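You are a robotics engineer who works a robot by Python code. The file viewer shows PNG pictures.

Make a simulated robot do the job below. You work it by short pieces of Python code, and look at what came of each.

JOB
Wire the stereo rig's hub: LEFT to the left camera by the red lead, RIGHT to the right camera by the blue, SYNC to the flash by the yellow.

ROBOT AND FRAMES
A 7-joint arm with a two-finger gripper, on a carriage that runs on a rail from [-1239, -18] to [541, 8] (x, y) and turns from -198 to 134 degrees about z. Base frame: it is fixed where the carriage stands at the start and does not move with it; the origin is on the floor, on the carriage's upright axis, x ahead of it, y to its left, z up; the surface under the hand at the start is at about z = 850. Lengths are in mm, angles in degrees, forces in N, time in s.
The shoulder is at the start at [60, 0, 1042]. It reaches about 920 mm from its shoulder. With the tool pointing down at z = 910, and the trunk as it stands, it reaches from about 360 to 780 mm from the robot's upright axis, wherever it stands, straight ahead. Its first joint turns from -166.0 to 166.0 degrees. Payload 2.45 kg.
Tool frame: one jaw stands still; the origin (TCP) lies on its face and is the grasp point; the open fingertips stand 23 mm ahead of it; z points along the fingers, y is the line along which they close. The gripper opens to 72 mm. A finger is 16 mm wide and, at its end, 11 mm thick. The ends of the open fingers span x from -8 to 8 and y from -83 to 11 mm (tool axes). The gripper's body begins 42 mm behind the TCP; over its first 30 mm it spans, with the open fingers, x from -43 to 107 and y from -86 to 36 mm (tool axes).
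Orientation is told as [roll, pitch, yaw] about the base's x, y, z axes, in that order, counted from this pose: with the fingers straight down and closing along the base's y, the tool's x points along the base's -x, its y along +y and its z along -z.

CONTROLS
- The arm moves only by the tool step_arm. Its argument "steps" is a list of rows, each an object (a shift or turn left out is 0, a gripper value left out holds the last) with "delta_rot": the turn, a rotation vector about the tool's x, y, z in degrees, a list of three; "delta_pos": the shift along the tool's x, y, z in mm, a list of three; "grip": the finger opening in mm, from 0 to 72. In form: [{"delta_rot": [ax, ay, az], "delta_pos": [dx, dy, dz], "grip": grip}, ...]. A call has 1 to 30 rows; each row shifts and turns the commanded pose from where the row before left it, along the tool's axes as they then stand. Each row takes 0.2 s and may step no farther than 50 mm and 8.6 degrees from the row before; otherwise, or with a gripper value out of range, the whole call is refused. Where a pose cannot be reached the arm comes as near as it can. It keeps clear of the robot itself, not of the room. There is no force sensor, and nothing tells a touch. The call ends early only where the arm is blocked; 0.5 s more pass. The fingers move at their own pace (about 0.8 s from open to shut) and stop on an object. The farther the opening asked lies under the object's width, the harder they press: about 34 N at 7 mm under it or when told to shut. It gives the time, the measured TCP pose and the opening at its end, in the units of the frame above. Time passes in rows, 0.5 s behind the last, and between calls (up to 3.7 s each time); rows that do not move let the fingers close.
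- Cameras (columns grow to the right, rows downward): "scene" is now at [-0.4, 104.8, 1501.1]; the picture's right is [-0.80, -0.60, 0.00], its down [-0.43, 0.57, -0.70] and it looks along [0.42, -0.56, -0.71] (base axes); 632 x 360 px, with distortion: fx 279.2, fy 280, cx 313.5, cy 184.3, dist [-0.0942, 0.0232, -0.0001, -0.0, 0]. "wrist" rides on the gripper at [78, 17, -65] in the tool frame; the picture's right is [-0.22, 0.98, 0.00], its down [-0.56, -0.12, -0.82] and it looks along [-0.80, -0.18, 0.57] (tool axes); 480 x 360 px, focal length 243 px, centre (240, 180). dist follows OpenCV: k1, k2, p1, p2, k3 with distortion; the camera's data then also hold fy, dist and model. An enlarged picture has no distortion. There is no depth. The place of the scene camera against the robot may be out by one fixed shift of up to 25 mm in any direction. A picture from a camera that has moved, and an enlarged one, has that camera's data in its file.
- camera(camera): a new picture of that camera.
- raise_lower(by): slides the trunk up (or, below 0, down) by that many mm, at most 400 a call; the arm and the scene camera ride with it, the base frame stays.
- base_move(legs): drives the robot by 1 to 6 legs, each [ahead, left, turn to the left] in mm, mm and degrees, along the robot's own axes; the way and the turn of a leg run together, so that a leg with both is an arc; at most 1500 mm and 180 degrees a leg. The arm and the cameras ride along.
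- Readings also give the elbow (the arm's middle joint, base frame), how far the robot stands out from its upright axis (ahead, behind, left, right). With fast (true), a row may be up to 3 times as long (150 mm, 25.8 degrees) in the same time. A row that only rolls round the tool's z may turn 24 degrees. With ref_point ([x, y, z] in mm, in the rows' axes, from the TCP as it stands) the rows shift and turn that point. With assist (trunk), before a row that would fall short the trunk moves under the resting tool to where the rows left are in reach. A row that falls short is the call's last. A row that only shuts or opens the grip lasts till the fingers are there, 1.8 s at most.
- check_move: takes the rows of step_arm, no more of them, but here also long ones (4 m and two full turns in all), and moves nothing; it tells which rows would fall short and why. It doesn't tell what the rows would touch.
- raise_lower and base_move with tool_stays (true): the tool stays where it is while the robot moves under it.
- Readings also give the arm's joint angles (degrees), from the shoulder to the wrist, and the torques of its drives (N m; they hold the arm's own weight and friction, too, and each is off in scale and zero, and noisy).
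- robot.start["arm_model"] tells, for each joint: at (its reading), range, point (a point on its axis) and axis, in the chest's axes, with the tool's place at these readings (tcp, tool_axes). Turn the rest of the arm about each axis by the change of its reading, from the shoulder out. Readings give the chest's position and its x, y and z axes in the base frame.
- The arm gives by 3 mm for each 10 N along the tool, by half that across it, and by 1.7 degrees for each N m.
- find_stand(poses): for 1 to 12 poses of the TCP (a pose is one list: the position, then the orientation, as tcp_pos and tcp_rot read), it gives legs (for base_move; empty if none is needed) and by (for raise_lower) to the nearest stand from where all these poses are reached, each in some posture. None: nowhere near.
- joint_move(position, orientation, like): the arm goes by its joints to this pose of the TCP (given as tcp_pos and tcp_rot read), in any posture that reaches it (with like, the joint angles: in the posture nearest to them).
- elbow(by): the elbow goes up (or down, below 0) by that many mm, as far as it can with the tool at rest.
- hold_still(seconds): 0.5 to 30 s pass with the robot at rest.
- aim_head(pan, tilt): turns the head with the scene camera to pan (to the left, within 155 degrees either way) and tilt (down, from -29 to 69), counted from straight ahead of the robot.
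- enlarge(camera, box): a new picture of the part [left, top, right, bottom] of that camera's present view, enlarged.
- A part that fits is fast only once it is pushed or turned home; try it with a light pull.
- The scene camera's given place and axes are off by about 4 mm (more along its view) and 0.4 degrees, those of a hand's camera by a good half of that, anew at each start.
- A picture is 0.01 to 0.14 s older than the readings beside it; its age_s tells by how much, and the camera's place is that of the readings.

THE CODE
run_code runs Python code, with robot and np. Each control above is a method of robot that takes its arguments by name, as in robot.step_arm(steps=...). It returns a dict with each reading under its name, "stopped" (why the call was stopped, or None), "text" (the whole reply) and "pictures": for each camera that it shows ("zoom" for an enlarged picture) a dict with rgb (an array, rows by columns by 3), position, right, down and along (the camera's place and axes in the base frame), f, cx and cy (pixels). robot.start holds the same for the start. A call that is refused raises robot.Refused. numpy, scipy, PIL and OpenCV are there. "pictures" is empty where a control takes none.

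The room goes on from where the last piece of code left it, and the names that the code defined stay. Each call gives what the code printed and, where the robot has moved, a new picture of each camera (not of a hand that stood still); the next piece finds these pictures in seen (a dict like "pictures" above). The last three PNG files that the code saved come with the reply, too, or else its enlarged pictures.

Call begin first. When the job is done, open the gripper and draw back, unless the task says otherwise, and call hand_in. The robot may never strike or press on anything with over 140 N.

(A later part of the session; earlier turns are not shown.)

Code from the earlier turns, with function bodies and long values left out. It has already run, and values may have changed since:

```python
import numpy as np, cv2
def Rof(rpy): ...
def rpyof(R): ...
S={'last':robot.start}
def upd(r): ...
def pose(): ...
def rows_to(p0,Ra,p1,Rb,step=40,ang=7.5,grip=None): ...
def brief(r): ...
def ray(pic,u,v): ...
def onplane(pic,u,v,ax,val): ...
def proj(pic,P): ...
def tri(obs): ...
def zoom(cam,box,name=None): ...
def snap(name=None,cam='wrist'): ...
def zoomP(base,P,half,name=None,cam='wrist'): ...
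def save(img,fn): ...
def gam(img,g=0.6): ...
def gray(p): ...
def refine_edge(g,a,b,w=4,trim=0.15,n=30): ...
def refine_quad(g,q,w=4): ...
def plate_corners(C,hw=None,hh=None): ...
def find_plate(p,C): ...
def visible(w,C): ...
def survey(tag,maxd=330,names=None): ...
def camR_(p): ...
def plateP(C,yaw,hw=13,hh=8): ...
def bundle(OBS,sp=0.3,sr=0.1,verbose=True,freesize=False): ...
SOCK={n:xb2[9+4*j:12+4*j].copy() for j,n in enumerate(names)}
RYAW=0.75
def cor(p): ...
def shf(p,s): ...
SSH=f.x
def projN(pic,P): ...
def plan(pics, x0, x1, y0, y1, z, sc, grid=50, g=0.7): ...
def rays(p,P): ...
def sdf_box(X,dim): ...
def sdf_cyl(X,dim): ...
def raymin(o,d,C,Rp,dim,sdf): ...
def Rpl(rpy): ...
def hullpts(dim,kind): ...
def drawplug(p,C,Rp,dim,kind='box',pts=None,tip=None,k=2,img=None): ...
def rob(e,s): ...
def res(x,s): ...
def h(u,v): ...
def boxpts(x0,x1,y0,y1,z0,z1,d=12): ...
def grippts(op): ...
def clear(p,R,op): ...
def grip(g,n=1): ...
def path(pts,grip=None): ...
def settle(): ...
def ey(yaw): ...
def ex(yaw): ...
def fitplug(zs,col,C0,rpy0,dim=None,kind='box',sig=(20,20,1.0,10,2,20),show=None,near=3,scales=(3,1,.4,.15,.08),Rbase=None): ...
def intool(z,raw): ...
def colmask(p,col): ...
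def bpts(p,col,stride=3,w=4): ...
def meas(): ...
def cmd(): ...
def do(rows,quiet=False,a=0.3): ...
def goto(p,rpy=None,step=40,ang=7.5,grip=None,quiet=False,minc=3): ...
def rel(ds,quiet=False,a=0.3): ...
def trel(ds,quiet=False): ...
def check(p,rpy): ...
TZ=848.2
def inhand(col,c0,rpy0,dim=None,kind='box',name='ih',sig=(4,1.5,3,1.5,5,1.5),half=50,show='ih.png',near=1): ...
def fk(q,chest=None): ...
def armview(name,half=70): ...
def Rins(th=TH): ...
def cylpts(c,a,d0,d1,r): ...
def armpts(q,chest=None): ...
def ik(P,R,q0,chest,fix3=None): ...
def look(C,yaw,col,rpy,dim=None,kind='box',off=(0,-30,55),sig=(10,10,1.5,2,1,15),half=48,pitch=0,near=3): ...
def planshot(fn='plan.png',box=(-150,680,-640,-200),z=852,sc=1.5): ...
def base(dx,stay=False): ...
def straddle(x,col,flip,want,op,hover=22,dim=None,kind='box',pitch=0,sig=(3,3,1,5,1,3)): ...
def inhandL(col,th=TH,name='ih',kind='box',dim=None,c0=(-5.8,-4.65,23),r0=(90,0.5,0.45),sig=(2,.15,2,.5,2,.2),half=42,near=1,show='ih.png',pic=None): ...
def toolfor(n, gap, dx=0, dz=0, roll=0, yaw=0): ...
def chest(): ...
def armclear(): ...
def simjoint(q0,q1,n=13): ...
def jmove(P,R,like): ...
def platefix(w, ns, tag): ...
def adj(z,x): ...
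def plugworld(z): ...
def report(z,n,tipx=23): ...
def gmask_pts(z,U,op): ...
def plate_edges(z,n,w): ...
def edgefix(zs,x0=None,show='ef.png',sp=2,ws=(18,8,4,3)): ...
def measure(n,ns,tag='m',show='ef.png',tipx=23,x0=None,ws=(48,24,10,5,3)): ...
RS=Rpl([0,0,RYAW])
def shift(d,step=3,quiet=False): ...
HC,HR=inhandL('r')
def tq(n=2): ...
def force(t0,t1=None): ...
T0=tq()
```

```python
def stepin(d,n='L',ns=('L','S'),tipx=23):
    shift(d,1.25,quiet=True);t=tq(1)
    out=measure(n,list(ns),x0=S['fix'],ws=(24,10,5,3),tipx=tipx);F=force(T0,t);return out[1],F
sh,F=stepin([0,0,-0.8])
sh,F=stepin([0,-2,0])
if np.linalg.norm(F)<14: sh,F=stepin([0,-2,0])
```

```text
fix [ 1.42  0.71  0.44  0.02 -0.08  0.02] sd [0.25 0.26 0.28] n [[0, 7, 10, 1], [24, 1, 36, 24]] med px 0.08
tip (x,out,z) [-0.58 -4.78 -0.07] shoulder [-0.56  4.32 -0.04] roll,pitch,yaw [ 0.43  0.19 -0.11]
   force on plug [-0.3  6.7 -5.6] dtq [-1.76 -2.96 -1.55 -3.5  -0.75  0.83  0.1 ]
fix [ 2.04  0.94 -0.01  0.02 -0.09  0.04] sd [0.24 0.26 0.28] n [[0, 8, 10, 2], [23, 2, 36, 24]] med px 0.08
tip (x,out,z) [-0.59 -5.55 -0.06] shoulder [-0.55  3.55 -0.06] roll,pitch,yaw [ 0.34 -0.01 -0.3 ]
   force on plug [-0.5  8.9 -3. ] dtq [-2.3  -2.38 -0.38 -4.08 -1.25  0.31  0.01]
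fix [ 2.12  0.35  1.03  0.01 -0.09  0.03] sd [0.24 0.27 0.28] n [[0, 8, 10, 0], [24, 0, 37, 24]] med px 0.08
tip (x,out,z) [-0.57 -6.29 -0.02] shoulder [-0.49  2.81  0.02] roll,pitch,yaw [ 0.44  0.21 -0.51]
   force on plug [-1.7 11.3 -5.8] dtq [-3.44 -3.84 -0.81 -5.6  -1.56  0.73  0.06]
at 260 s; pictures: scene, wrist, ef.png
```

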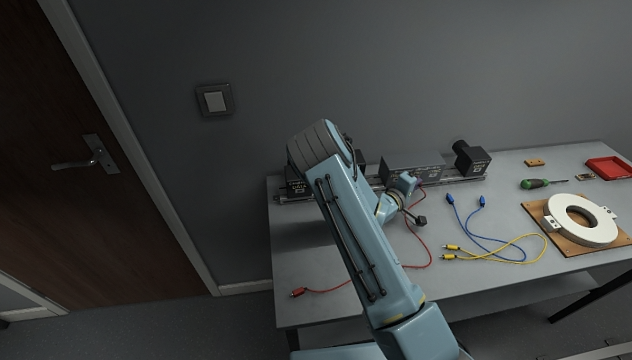

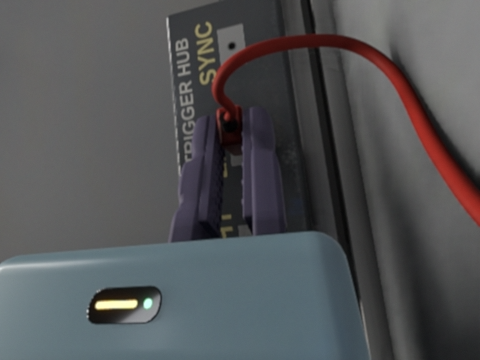

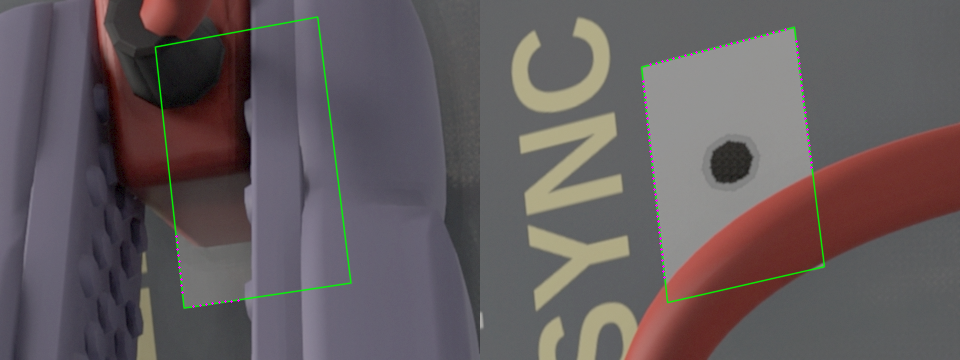

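```python
HC1,HR1=inhandL('r',show='ih1.png')
sh,F=stepin([0,-2,-1])
if np.linalg.norm(F)<20: sh,F=stepin([0,-2,0])
if np.linalg.norm(F)<20: sh,F=stepin([0,-2,0])
HC1,HR1=inhandL('r')
```

```text
fit [-6.15 -4.64 24.14 89.78  1.77  0.45] sd [0.38 0.13 0.42 0.37 0.72 0.2 ] inl 63/117
tip in tool [-26.11  -4.46  35.56]
fix [ 1.31  0.14  0.81  0.01  0.02 -0.  ] sd [0.24 0.26 0.27] n [[0, 9, 11, 0], [26, 0, 39, 24]] med px 0.07
tip (x,out,z) [-0.41 -8.72 -0.04] shoulder [-0.38  0.38 -0.04] roll,pitch,yaw [ 0.33 -0.01 -0.19]
   force on plug [-0.2  9.2 -3.4] dtq [-2.2  -2.59 -0.62 -4.26 -1.23  0.35  0.04]
fix [ 1.97  0.38  0.09  0.03 -0.04  0.02] sd [0.23 0.26 0.27] n [[0, 9, 10, 0], [27, 0, 39, 24]] med px 0.10
tip (x,out,z) [ -0.49 -10.54   0.03] shoulder [-0.46 -1.44  0.  ] roll,pitch,yaw [ 0.32 -0.16 -0.16]
   force on plug [ 1.6  9.7 -3.1] dtq [-1.33 -2.39 -1.11 -4.2  -1.18  0.32  0.05]
fix [ 0.85 -0.79 -0.26  0.02 -0.01  0.  ] sd [0.23 0.26 0.27] n [[0, 9, 10, 0], [26, 0, 39, 24]] med px 0.07
tip (x,out,z) [ -0.47 -10.39  -0.02] shoulder [-0.42 -1.29 -0.02] roll,pitch,yaw [ 0.27 -0.03 -0.28]
   force on plug [ 0.7 14.1 -3.7] dtq [-2.88 -3.26 -0.69 -6.26 -1.86  0.26  0.02]
fit [-6.07 -4.65 23.95 89.81  1.35  0.45] sd [0.38 0.13 0.57 0.4  1.67 0.2 ] inl 60/113
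tip in tool [-26.12  -4.47  35.23]
at 264 s; pictures: scene, wrist, ih1.png, ef.png, ih.png
```

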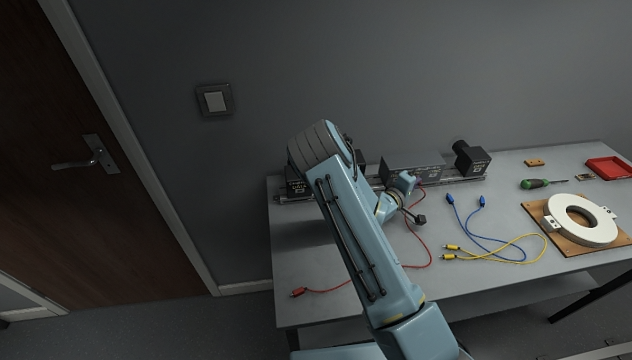

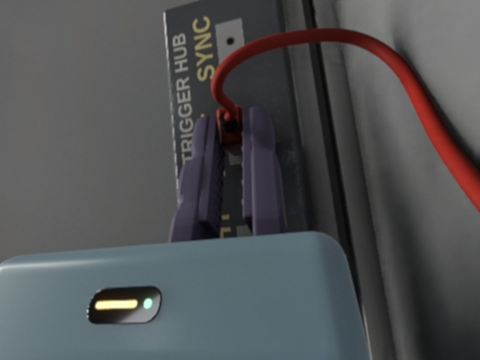

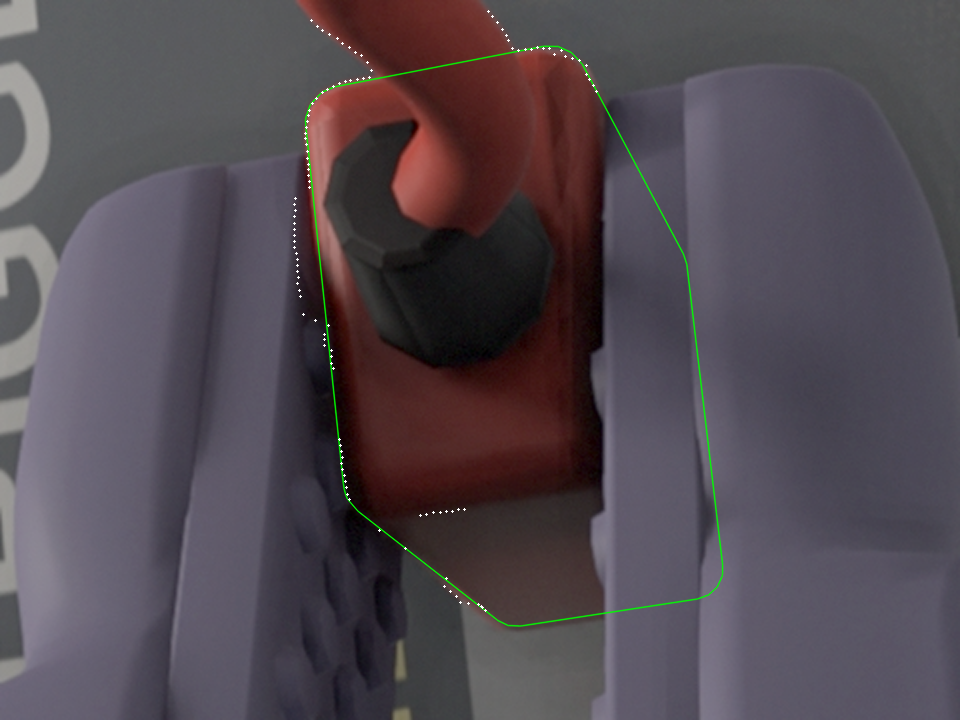

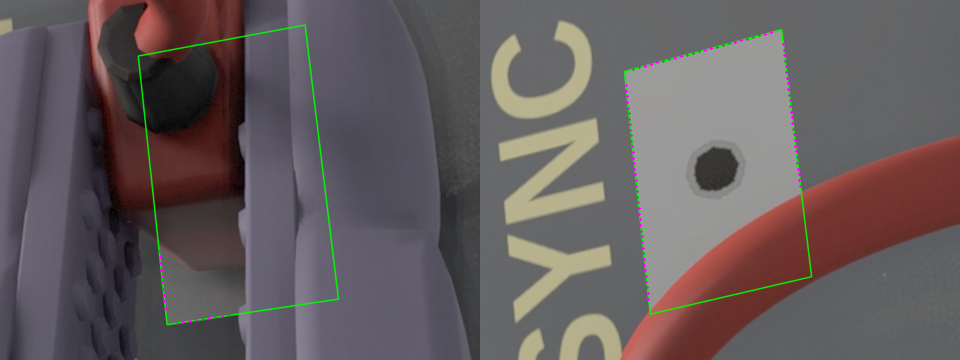

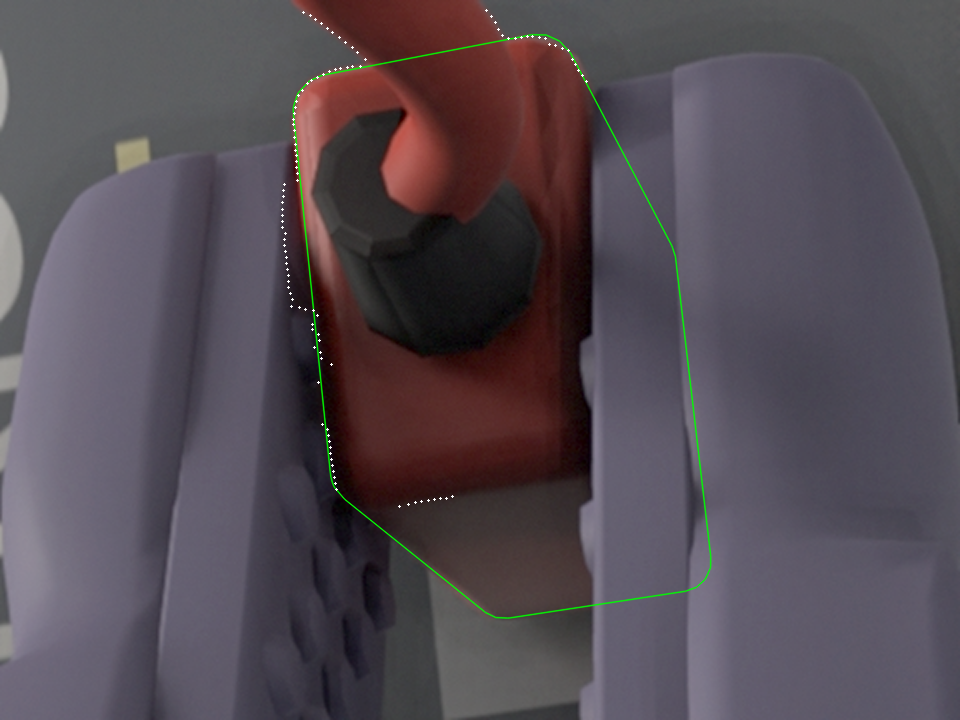

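```python
sh,F=stepin([0,-2.5,-0.5])
print('unload');sh,F=stepin([0,4,0]);sh,F=stepin([0,3,0])
for k in range(4):
    if F[1]<-2.5: break
    sh,F=stepin([0,1.2,0])
```

```text
fix [ 1.68  0.81  0.35  0.02 -0.02  0.  ] sd [0.23 0.27 0.27] n [[0, 9, 13, 0], [26, 0, 39, 24]] med px 0.07
tip (x,out,z) [ -0.5  -10.41  -0.03] shoulder [-0.42 -1.31 -0.05] roll,pitch,yaw [ 0.18 -0.16 -0.48]
   force on plug [ 1.9 21.4 -2. ] dtq [-3.82 -3.25 -0.08 -8.94 -2.92 -0.2  -0.02]
unload
fix [ 1.47 -0.3  -0.16  0.01  0.02  0.  ] sd [0.23 0.26 0.27] n [[0, 9, 11, 0], [27, 0, 39, 24]] med px 0.08
tip (x,out,z) [ -0.51 -10.52  -0.01] shoulder [-0.46 -1.42 -0.03] roll,pitch,yaw [ 0.2  -0.18 -0.31]
   force on plug [ 0.6 14.2 -1.1] dtq [-2.87 -2.3   0.26 -5.96 -1.98 -0.2   0.  ]
fix [ 1.35  0.89  0.37  0.02 -0.08  0.02] sd [0.24 0.26 0.27] n [[0, 9, 11, 0], [28, 0, 39, 24]] med px 0.09
tip (x,out,z) [ -0.46 -10.49  -0.02] shoulder [-0.48 -1.39 -0.05] roll,pitch,yaw [ 0.24 -0.22  0.14]
   force on plug [ 0.7  4.  -0.4] dtq [-0.59 -0.53 -0.17 -1.65 -0.5  -0.02  0.04]
fix [ 1.27  0.91  0.4   0.02 -0.07  0.02] sd [0.24 0.26 0.27] n [[0, 9, 10, 0], [28, 0, 39, 24]] med px 0.08
tip (x,out,z) [ -0.45 -10.48  -0.04] shoulder [-0.48 -1.38 -0.08] roll,pitch,yaw [ 0.23 -0.23  0.17]
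   force on plug [-2.4 -1.2  0.7] dtq [-0.95  0.13  1.07  0.3  -0.04 -0.14  0.02]
fix [ 1.48  0.96  0.07  0.02 -0.   -0.  ] sd [0.24 0.26 0.27] n [[0, 9, 10, 0], [27, 0, 39, 24]] med px 0.07
tip (x,out,z) [ -0.4  -10.35  -0.1 ] shoulder [-0.46 -1.25 -0.14] roll,pitch,yaw [ 0.17 -0.24  0.38]
   force on plug [-0.5 -2.2  2.2] dtq [ 0.23  1.2   0.85  1.1   0.16 -0.33 -0.01]
fix [ 1.84  1.45  0.2   0.02 -0.06  0.02] sd [0.24 0.26 0.27] n [[0, 9, 10, 0], [28, 0, 39, 24]] med px 0.09
tip (x,out,z) [ -0.42 -10.44  -0.07] shoulder [-0.48 -1.34 -0.09] roll,pitch,yaw [ 0.26 -0.1   0.4 ]
   force on plug [-0.9 -4.3  0.1] dtq [0.5  0.22 0.19 1.65 0.6  0.02 0.02]
at 270 s; pictures: scene, wrist, ef.png
```

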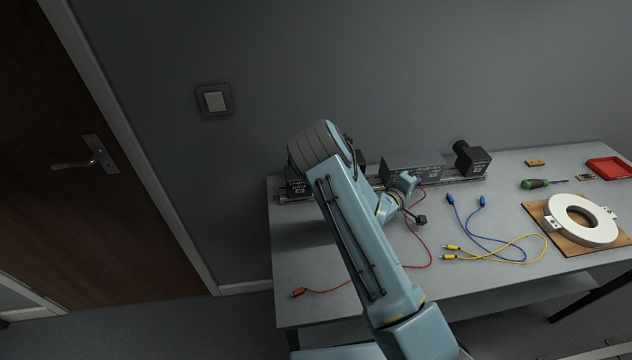

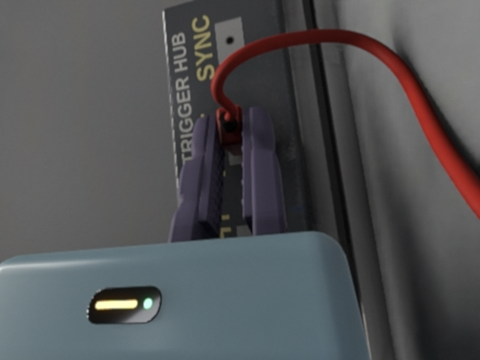

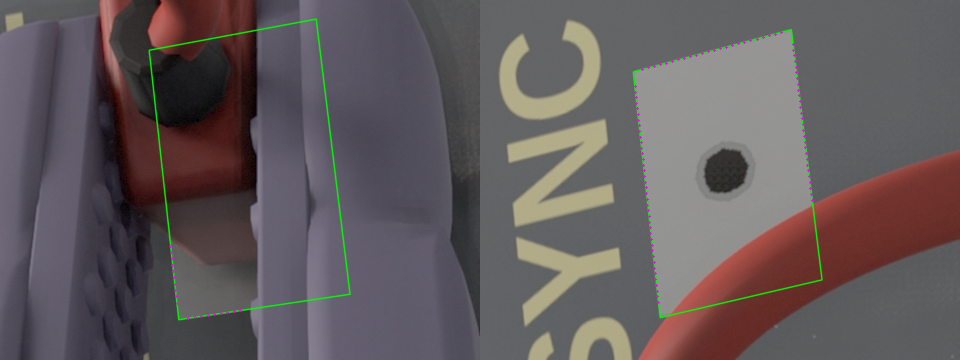

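```python
sh,F=stepin([0,-3.5,0])
grip(24);settle();force(T0)
shift([0,0,-2.5],1.25,quiet=True)
trel([[0,0,-4],[0,0,-8],[0,0,-10],[0,0,-10]]);armclear()
rel([[0,0,10],[0,3,15],[0,5,20]]);armclear()
w=snap('d0');zoomP(w,SOCK['L']+[0,10,0],70)
```

```text
fix [ 1.4   0.91  0.95  0.01 -0.03  0.01] sd [0.24 0.26 0.27] n [[0, 9, 10, 0], [26, 0, 39, 24]] med px 0.08
tip (x,out,z) [ -0.47 -10.51  -0.08] shoulder [-0.48 -1.41 -0.12] roll,pitch,yaw [ 0.19 -0.23  0.06]
   force on plug [-2.   0.7  2.4] dtq [-1.08  0.65  1.69 -0.22 -0.37 -0.48 -0.04]
   force on plug [ 0.   0.3 -0.2] dtq [ 0.   -0.46 -0.02 -0.14 -0.04 -0.01  0.  ]
t 274.4 pos [247.2, -553.4, 903.2] rot [-90.2, -0.8, -60.0] open 23.6 stopped None
   q [-27.0, 65.0, -33.3, 121.2, -135.8, 74.5, 83.7] tq [-0.33, -20.9, -6.41, -3.16, 0.45, 0.95, -0.04]
   err [ 2.99 -1.39  0.81] [0.14 0.03 0.29]
arm (table, rig) {'j6': (10.8, 84.8), 'fl': (14.7, 45.0), 'fore': (57.5, 86.4)} elbow [558.3, -407.9, 1184.9]
t 275.5 pos [247.0, -546.0, 948.1] rot [-90.0, -0.8, -60.0] open 23.6 stopped None
   q [-28.4, 58.5, -35.7, 125.0, -137.5, 73.3, 81.8] tq [0.32, -19.2, -6.49, -3.75, 0.42, 1.13, -0.02]
   err [ 1.89 -1.57  0.47] [-0.1   0.02  0.2 ]
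arm (table, rig) {'j6': (55.2, 92.0), 'fl': (60.0, 57.1), 'fore': (102.8, 94.6)} elbow [559.0, -389.5, 1227.8]
at 276 s; pictures: scene, wrist, ef.png
```

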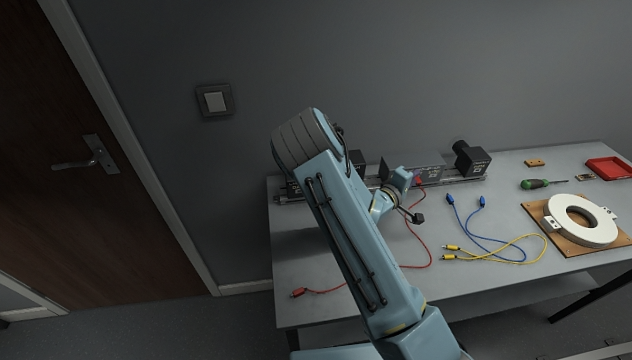

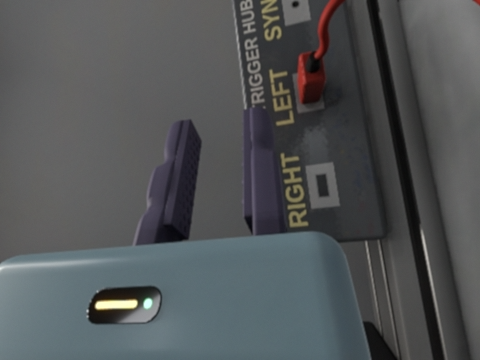

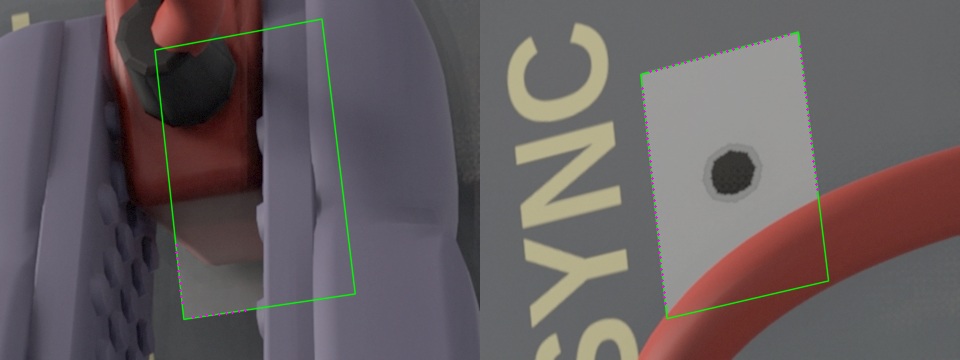

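```python
def pathclear(q0,q1,n=15):
    best=[];
    for f in np.linspace(0,1,n):
        q=np.array(q0)+(np.array(q1)-np.array(q0))*f;pts,axs,tp,tR=fk(q);A,_,_=armpts(q)
        best.append((clear(tp,tR,S['last']['opening'])[0],min(v[:,2].min() for v in A.values())-TZ,tp[2]))
    return np.min(best,0)
def jgo(P,R,seed,q3,minc=30):
    R=Rof(R) if np.ndim(R)==1 else R;P=np.array(P,float)
    q,c=ik(P,R,np.array(seed,float),chest(),q3);assert c<1,('no ik',q,c)
    pc=pathclear(S['last']['joint angles'],q);print('to',q.round(0),'path clear',pc);assert pc[:2].min()>minc
    return jmove(P,R,q)
goto(cmd()[0]+[0,45,80],step=20,quiet=True);armclear()
jgo([260,-500,1040],[0,0,-90],[15,25,0,110,-15,55,-20],0)
goto([235,-560,950],[0,15,-90]);settle()
w=snap('v0');z=zoomP(cor(w),SOCK['L']+[0,10,0],50,'v0z');save(cv2.resize(gam(z['rgb'],.6),None,fx=2,fy=2,interpolation=cv2.INTER_CUBIC),'v.png')
```

```text
arm (table, rig) {'j6': (133.0, 141.3), 'fl': (138.9, 107.2), 'fore': (182.8, 155.6)} elbow [554.4, -334.1, 1308.7]
to [ 17.  24.   0. 105. -16.  59. -36.] path clear [ 88.6  132.96 989.15]
t 281.5 pos [259.7, -500.4, 1039.2] rot [0.0, 0.0, -89.8] open 23.6 stopped None
   q [17.5, 23.8, 0.2, 105.5, -15.8, 59.1, -35.9] tq [0.53, -17.29, -0.23, -8.82, 0.1, -0.07, 0.02]
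arm (table, rig) {'j6': (321.6, 138.2), 'fl': (259.9, 150.4), 'fore': (356.9, 180.6)} elbow [351.5, -241.2, 1398.6]
t 282.6 pos [234.1, -558.7, 945.0] rot [0.1, 15.3, -89.9] open 23.6 stopped None
   q [14.8, 44.6, -2.3, 86.5, -24.5, 74.6, -38.1] tq [0.57, -23.82, -0.88, -8.63, -0.11, 0.27, 0.02]
   err [-0.9  1.3 -5. ] [-0.07  0.3  -0.1 ]
at 283 s; pictures: scene, wrist, v.png
```

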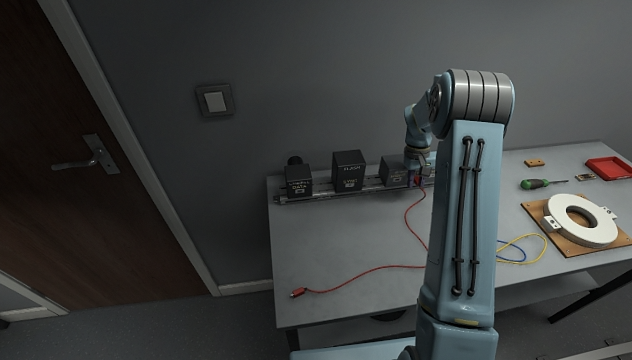

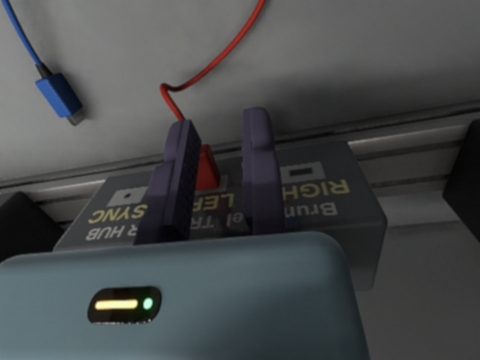

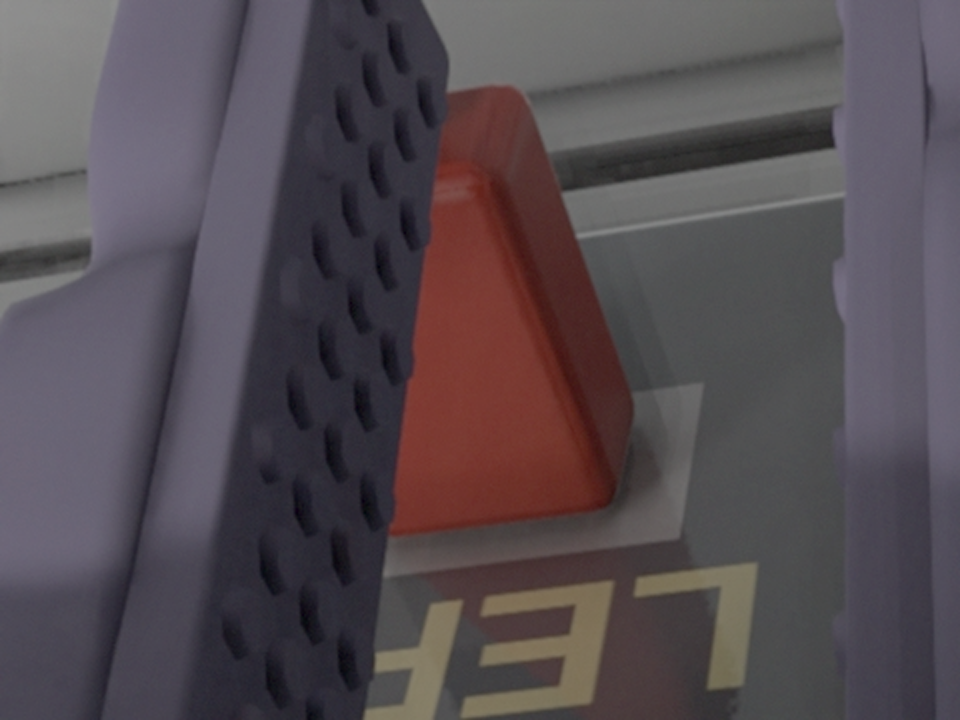

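```python
def seated(n,col,ns=None,dim=None,kind='box',half_len=13.9):
    w=snap('sv');zs=[(cor(zoomP(cor(w),SOCK[k]+([0,10,0] if k==n else 0),44,'sv'+k)),k) for k in (ns or [n])];x=edgefix(zs,sp=5,ws=(48,24,10,5,3),show=None)
    z=adj([a for a,k in zs if k==n][0],x);C0=SOCK[n]+RS@[0,half_len,0]
    xx=fitplug(z,col,C0,[0,0,-90+RYAW],dim,kind,sig=(.5,3,.5,3,3,3),show='seat.png',near=.8,scales=(1,.4,.15,.08))
    print('shoulder (x,out,z)',(xx[:3]+Rpl(xx[3:])[:,0]*half_len-SOCK[n])@RS);return xx
grip(60);goto([235,-560,950],[0,15,-90],quiet=True);settle()
xx=seated('L','r',['L','R'])
```

```text
fix [-0.75  0.12 -1.31  0.09  0.03 -0.01] sd [0.28 0.19 0.14] n [[7, 24, 16, 17], [39, 24, 38, 0]] med px 0.08
fit [ 201.16 -583.2   910.24   -2.23    0.97  -90.58] sd [0.16 0.23 0.36 0.83 0.8  0.41] inl 178/275
shoulder (x,out,z) [-0.49 -0.38 -1.32]
at 285 s; pictures: scene, wrist, seat.png
```

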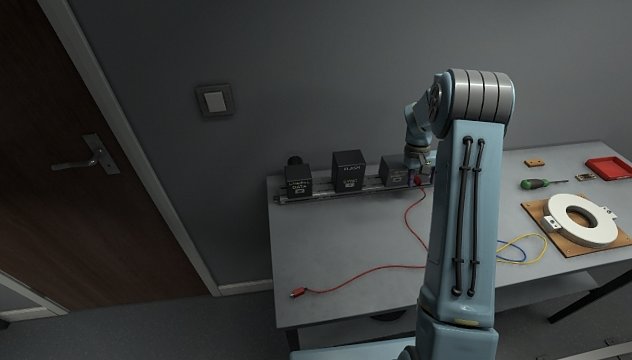

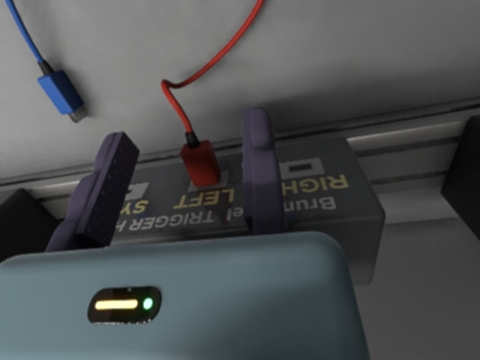

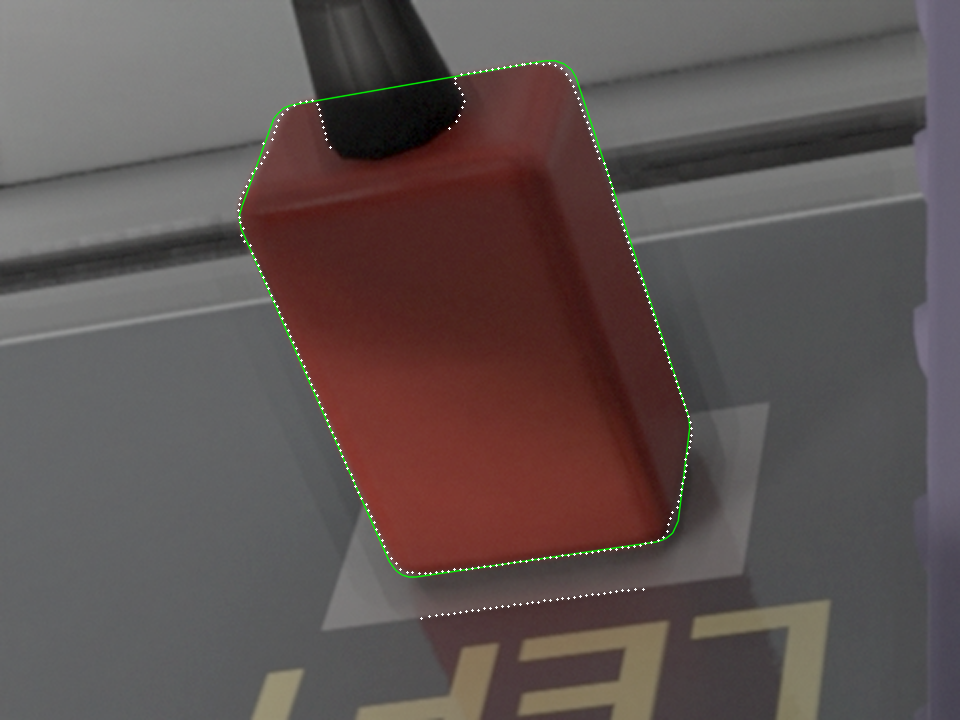

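```python
grip(28);goto([300,-480,1030],[0,0,-80],quiet=True)
Rk=Rof([0,-28,18]);Pk=np.array([597,-313,857.3])-Rk@HC;Pi,Ri=toolfor('camL',0);cR=chest()[1]
for cx in(250,320,400,480):
    ch=(np.array([cx,6,1041.]),cR)
    q,c=ik(Pk,Rk,np.array([-30,35,10,125,-60,40,-30.]),ch,10);print(cx,'pick',q.round(0),round(c,1))
    for q3 in(-40,-20,0,20):
        q,c=ik(Pi,Ri,np.array([-50,60,q3,90,-100,100,40.]),ch,q3);A,pts,axs=armpts(q,ch)
        print('    ins',q.round(0),round(c,1),{k:round(float(v[:,2].min()-TZ)) for k,v in A.items()},'minx',A['j6'][:,0].min().round(),'elbow',pts[3].round())
```

```text
250 pick [ -36.   37.   10.  131.   81.   23. -157.] 0.0
    ins [-71.  80. -40.  66. -73.  99.   8.] 0.0 {'j6': 6, 'fl': 18, 'fore': 38} minx 684.0 elbow [ 613. -228. 1086.]
    ins [-62.  75. -20.  66. -97. 113.   9.] 0.0 {'j6': 6, 'fl': 18, 'fore': 46} minx 684.0 elbow [ 585. -270. 1114.]
    ins [ -52.   73.   -0.   66. -122.  129.    4.] 0.0 {'j6': 7, 'fl': 18, 'fore': 49} minx 684.0 elbow [ 551. -313. 1124.]
    ins [ -42.   75.   20.   66. -155.  153.  -12.] 0.0 {'j6': 6, 'fl': 18, 'fore': 46} minx 686.0 elbow [ 514. -353. 1114.]
320 pick [ -27.   35.   10.  139.   85.   25. -172.] 0.0
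    ins [-70.  75. -40.  81. -73.  87.  21.] 0.0 {'j6': 5, 'fl': 18, 'fore': 44} minx 683.0 elbow [ 678. -228. 1117.]
    ins [-60.  69. -20.  81. -96. 103.  23.] 0.0 {'j6': 5, 'fl': 18, 'fore': 55} minx 683.0 elbow [ 639. -279. 1152.]
    ins [ -48.   67.   -0.   81. -119.  121.   18.] 0.0 {'j6': 5, 'fl': 18, 'fore': 59} minx 683.0 elbow [ 593. -328. 1163.]
    ins [ -36.   69.   20.   81. -148.  146.    3.] 0.0 {'j6': 7, 'fl': 18, 'fore': 55} minx 684.0 elbow [ 544. -374. 1152.]
400 pick [ -12.   34.   12.  144.   72.   24. -172.] 24.0
    ins [-68.  72. -40.  95. -77.  76.  35.] 0.0 {'j6': 4, 'fl': 18, 'fore': 49} minx 683.0 elbow [ 745. -243. 1140.]
    ins [-55.  65. -20.  95. -99.  95.  36.] 0.0 {'j6': 4, 'fl': 18, 'fore': 62} minx 683.0 elbow [ 694. -297. 1180.]
    ins [ -42.   63.   -0.   95. -119.  115.   30.] 0.0 {'j6': 4, 'fl': 18, 'fore': 68} minx 682.0 elbow [ 637. -348. 1192.]
    ins [ -28.   65.   20.   95. -146.  139.   16.] 0.0 {'j6': 6, 'fl': 18, 'fore': 62} minx 683.0 elbow [ 576. -393. 1179.]
480 pick [   5.   33.   14.  146.   58.   24. -172.] 36.0
    ins [-63.  70. -40. 105. -85.  68.  49.] 0.0 {'j6': 4, 'fl': 18, 'fore': 52} minx 683.0 elbow [ 804. -270. 1155.]
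    ins [ -49.   62.  -20.  105. -105.   89.   48.] 0.0 {'j6': 4, 'fl': 18, 'fore': 68} minx 683.0 elbow [ 741. -322. 1197.]
    ins [ -35.   60.   -0.  105. -124.  110.   40.] 0.0 {'j6': 4, 'fl': 18, 'fore': 75} minx 683.0 elbow [ 674. -369. 1210.]
    ins [ -20.   62.   20.  105. -148.  135.   24.] 0.0 {'j6': 5, 'fl': 18, 'fore': 68} minx 683.0 elbow [ 602. -409. 1197.]
at 287 s; pictures: scene, wrist
```

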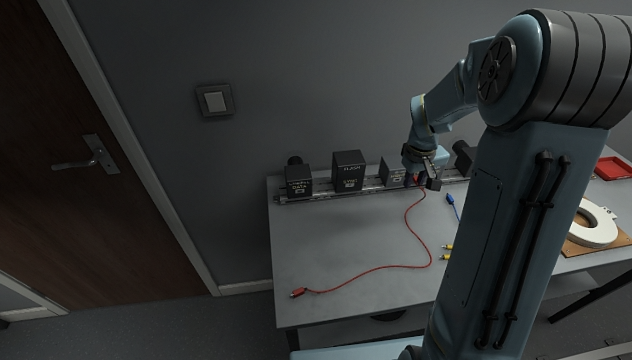

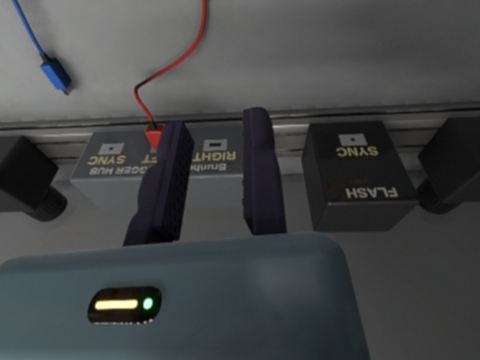

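```python
base(-50)
s=shf(snap('s','scene'),SSH);C0=onplane(s,298,293,2,860);print(C0)
goto([520,-400,1000],[0,0,-30],quiet=True);armclear()
xr2=look([597,-313,857],18,'r',[90,0,18],off=(-5,-15,60),half=60,sig=(10,10,1.5,8,1,25));armclear()
```

```text
t 288.8 pos [247.6, -479.5, 1031.2] rot [-0.4, -0.1, -80.0] open 27.4 stopped None
   q [16.2, 20.7, 3.1, 112.5, -16.2, 54.4, -39.2] tq [0.49, -15.5, -0.29, -8.91, 0.04, 0.03, 0.0]
[377.5, 2.7, -92.7] [376.1, 5.1, 1041.4]
[ 546.76 -308.83  860.  ]
arm (table, rig) {'j6': (279.6, 238.3), 'fl': (217.8, 180.9), 'fore': (328.3, 265.5)} elbow [402.8, -208.4, 1419.8]
fit [ 597.57 -312.4   856.84   90.03   -0.07   18.37] sd [0.29 0.03 0.39 0.28 0.7  0.21] inl 167/243
arm (table, rig) {'j6': (199.5, 278.0), 'fl': (137.9, 251.6), 'fore': (264.9, 303.6)} elbow [456.9, -238.6, 1396.5]
at 294 s; pictures: scene, wrist, lk.png
```

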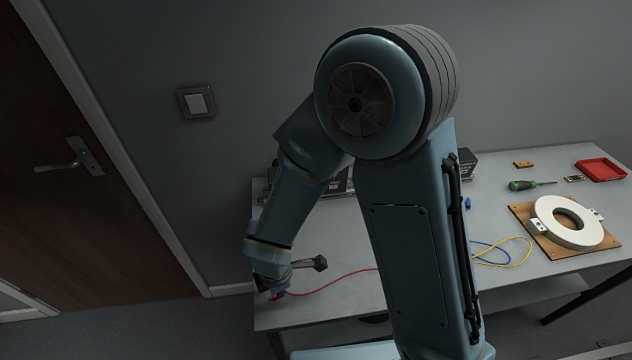

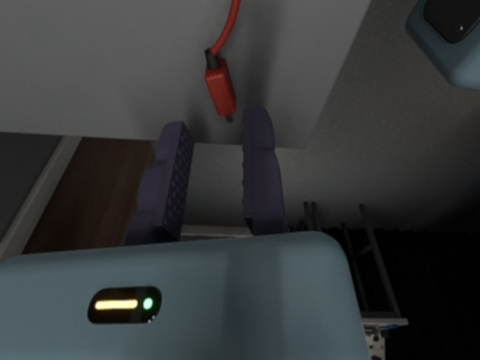

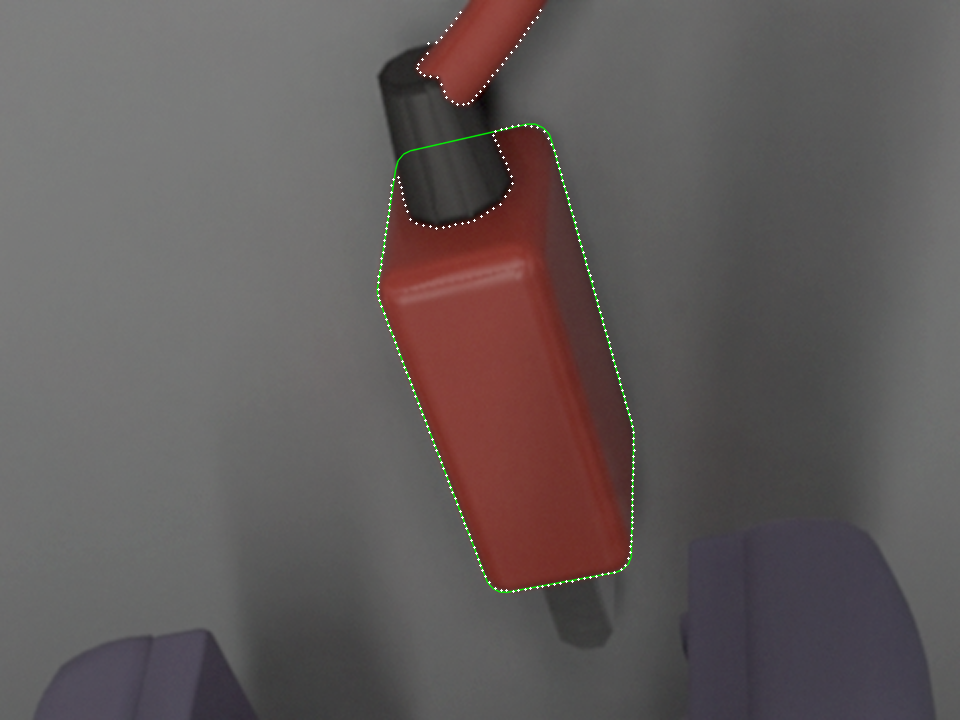

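```python
c,xx=straddle(xr2,'r',False,[-2,-7.5,21],26)
trel([[c[0]+2,c[1]+5.6,c[2]-21]],quiet=True);grip(15);r=grip(5);brief(r)
zg=cmd()[0][2]
rel([[0,0,8],[0,0,15],[0,-5,20]],quiet=True)
goto([575,-430,925],[0,0,-25],step=20,quiet=True);goto([555,-510,905],[0,0,-60],step=15,quiet=True)
goto([555,-512,zg+0.5],step=8);grip(28);rel([[1.3,.7,0],[0,0,10],[0,0,25]],quiet=True);armclear()
```

```text
fit [ 597.89 -311.43  856.63   90.48    0.35   18.16] sd [0.31 0.04 0.33 0.37 0.66 0.28] inl 153/199
in tool [-0.77 -6.35 23.39] yaw err -0.20985204869350582
t 296.1 pos [594.9, -306.6, 880.9] rot [0.3, -0.1, 18.7] open 25.9 stopped None
   q [-30.8, 31.2, 15.8, 138.9, -40.3, 15.6, -35.2] tq [-0.16, -14.78, 0.58, -4.8, 0.04, -0.05, 0.05]
t 297.9 pos [592.5, -306.7, 878.6] rot [0.2, -0.1, 18.7] open 10.8 stopped None
   q [-31.0, 31.5, 15.3, 139.0, -40.5, 15.1, -35.0] tq [0.37, -15.6, 0.87, -4.49, 0.12, 0.09, -0.02]
t 303.5 pos [555.4, -508.5, 878.9] rot [0.1, 0.0, -60.1] open 10.8 stopped None
   q [-19.8, 41.4, 6.6, 108.9, -17.5, 35.0, -9.4] tq [-0.17, -20.74, 0.14, -6.44, 0.13, 0.03, 0.04]
   err [0.4  3.5  0.48] [-0.07 -0.    0.07]
arm (table, rig) {'j6': (192.2, 112.6), 'fl': (130.4, 46.6), 'fore': (243.1, 152.1)} elbow [458.1, -322.2, 1340.7]
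at 305 s; pictures: scene, wrist, g.png
```

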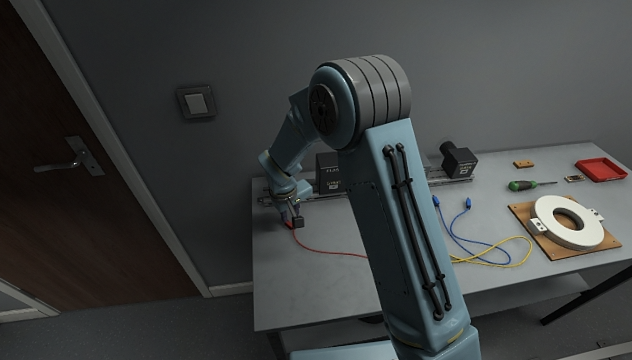

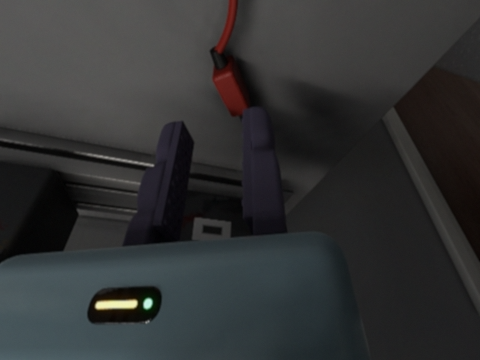

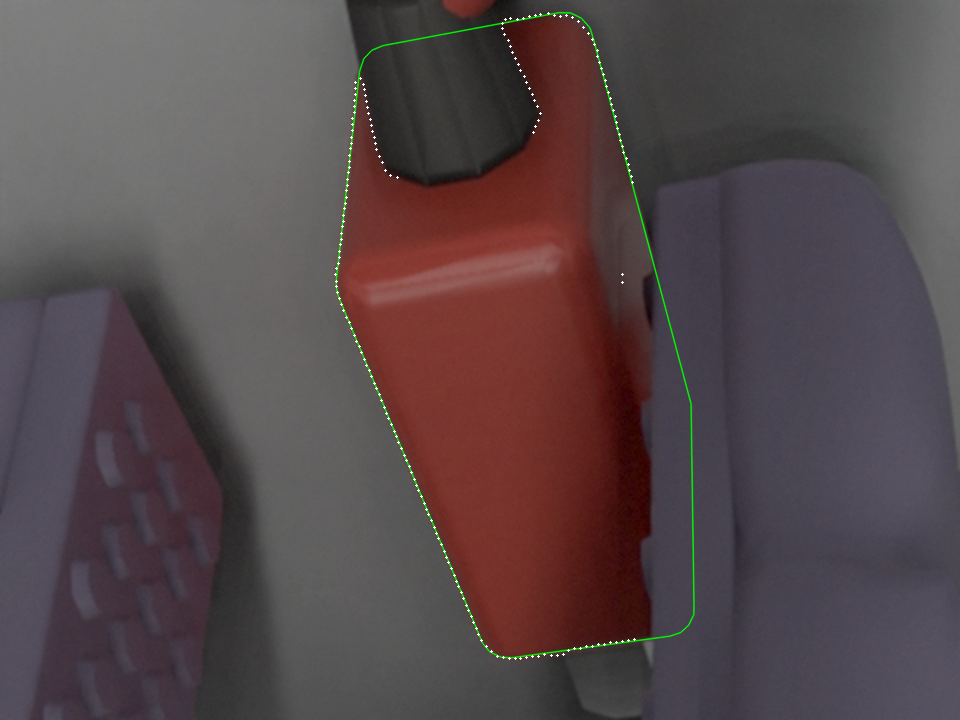

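```python
def fithere(col,uv,yaw,dim=None,kind='box',zc=857.2,half=50):
    w=snap('fh');C0=onplane(cor(w),*uv,2,zc+2);C0[2]=zc;z=zoomP(cor(w),C0,half,'fhz')
    return fitplug(cor(z),col,C0,[90,0,yaw],dim,kind,sig=(10,10,1.5,10,1,25),show='lk.png')
x=fithere('r',(230,90),-52);x[2]=TZ+9.1
c,xx=straddle(x,'r',False,[-5.3,-9,22],28,pitch=-28,hover=28);armclear()
```

```text
fit [ 552.97 -515.24  857.06   89.73   -0.03  -51.65] sd [0.07 0.27 0.41 0.31 0.62 0.21] inl 186/229
fit [ 553.59 -515.8   857.13   90.27   -0.52  -51.11] sd [0.26 0.64 0.23 0.47 0.42 0.39] inl 134/217
in tool [-6.32 -9.17 24.83] yaw err 0.534289129161067
t 307.4 pos [550.9, -495.8, 875.8] rot [-0.2, -28.1, -51.3] open 28.2 stopped None
   q [-11.2, 38.2, 12.3, 128.0, -8.4, -14.2, -6.2] tq [0.07, -17.82, 0.61, -5.43, 0.18, -0.53, -0.01]
arm (table, rig) {'j6': (135.6, 127.3), 'fl': (66.7, 80.4), 'fore': (202.7, 148.7)} elbow [420.1, -328.3, 1339.5]
at 307 s; pictures: scene, wrist, lk.png, g.png
```

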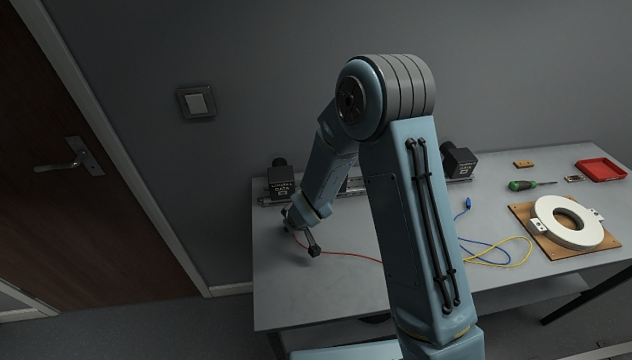

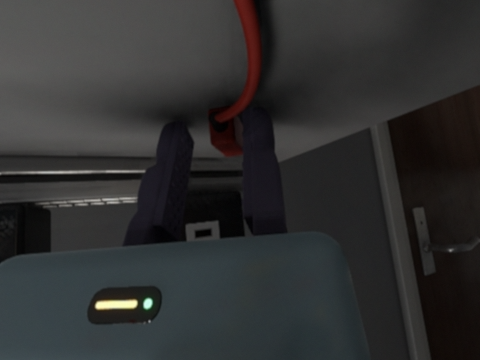

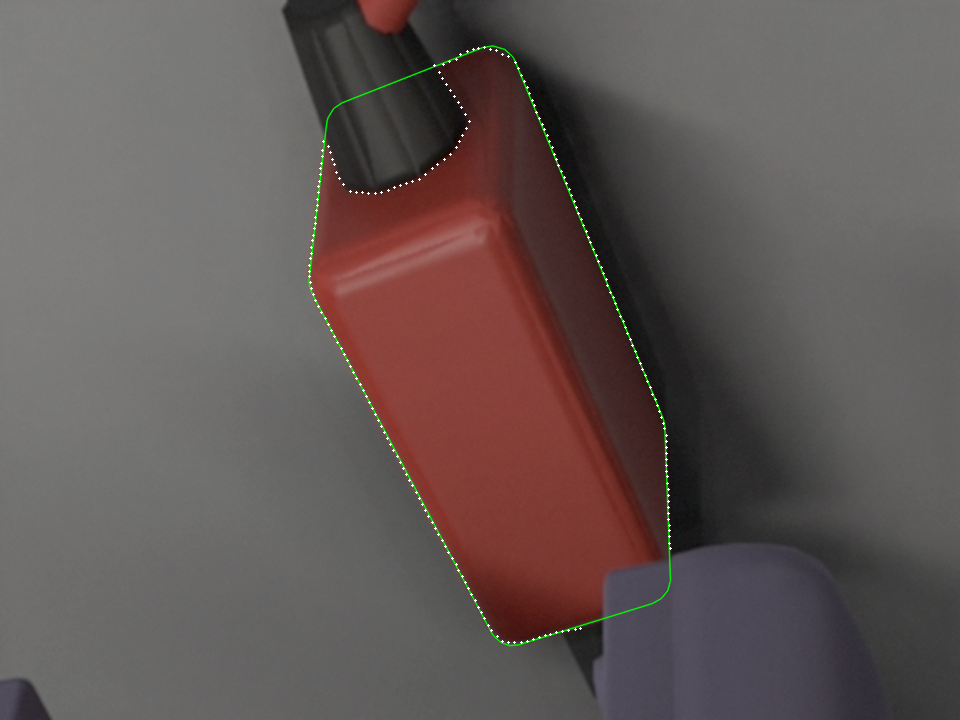

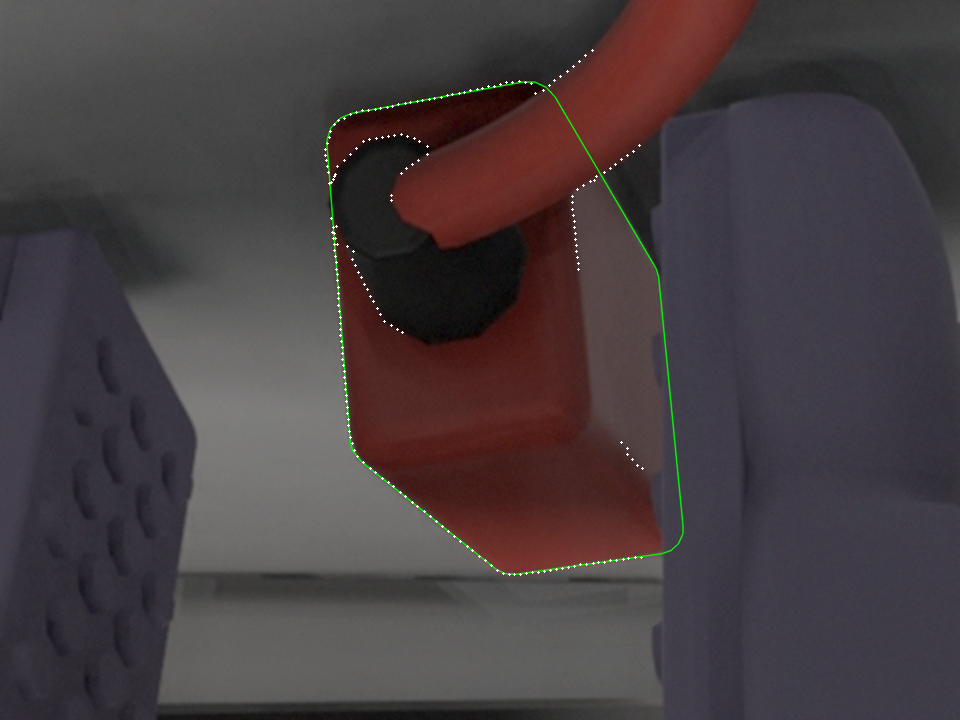

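```python
def closeon(c,want=(-5.3,-5.7,22.2),g=(17,13,3)):
    d=np.array(c)-want;trel([d/2,d/2],quiet=True)
    for v in g: r=grip(v)
    brief(r)
closeon(c)
rel([[0,0,5],[0,3,15],[0,10,25]],quiet=True)
HC,HR=inhandL('r')
goto([550,-480,1000],[0,-10,-75],step=20);armclear()
P,R=toolfor('camL',55);Pa=P+[0,10,100]
q,c_=ik(Pa,R,np.array([-50,55,-15,100,-105,100,35.]),chest(),-15);print(q,c_);simjoint(S['last']['joint angles'],q,7)
```

```text
t 310.1 pos [549.3, -500.4, 874.9] rot [0.0, -28.3, -51.4] open 10.8 stopped None
   q [-10.5, 38.7, 12.7, 127.4, -8.9, -13.9, -6.3] tq [0.8, -17.0, 0.45, -5.06, 0.11, -0.21, -0.07]
fit [-4.71 -4.73 21.02 89.93  0.58  0.52] sd [0.37 0.13 0.41 0.37 0.4  0.18] inl 115/139
tip in tool [-24.9   -4.53  32.03]
t 312.6 pos [550.0, -480.6, 1000.4] rot [-0.3, -10.2, -75.1] open 10.8 stopped None
   q [-25.4, 22.5, 0.5, 117.4, -12.6, 34.9, 2.5] tq [0.57, -16.0, -0.07, -8.55, 0.08, -0.03, -0.03]
   err [ 0.  -0.6  0.4] [ 0.32 -0.2   0.1 ]
arm (table, rig) {'j6': (276.8, 196.5), 'fl': (209.8, 137.8), 'fore': (322.3, 220.2)} elbow [445.0, -233.0, 1402.1]
[ -58.81   49.79  -15.    105.19 -103.57  106.42   28.59] 3.5403334108564265e-26
0.0 [ 550. -480. 1000.] [ -0. -10. -75.] (83.6, 'body/flash') 210
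0.17 [ 541. -464.  974.] [-11.   0. -70.] (78.8, 'body/flash') 183
0.33 [ 529. -459.  961.] [-24.   8. -69.] (79.9, 'body/flash') 155
0.5 [ 520. -464.  961.] [-40.  12. -69.] (89.1, 'body/flash') 134
0.67 [ 523. -476.  971.] [-58.  12. -69.] (89.1, 'body/camL') 123
0.83 [ 542. -490.  988.] [-74.   7. -67.] (83.4, 'body/camL') 118
1.0 [ 577. -499. 1007.] [-90.  -0. -61.] (83.9, 'body/camL') 104
at 313 s; pictures: scene, wrist, ih.png
```

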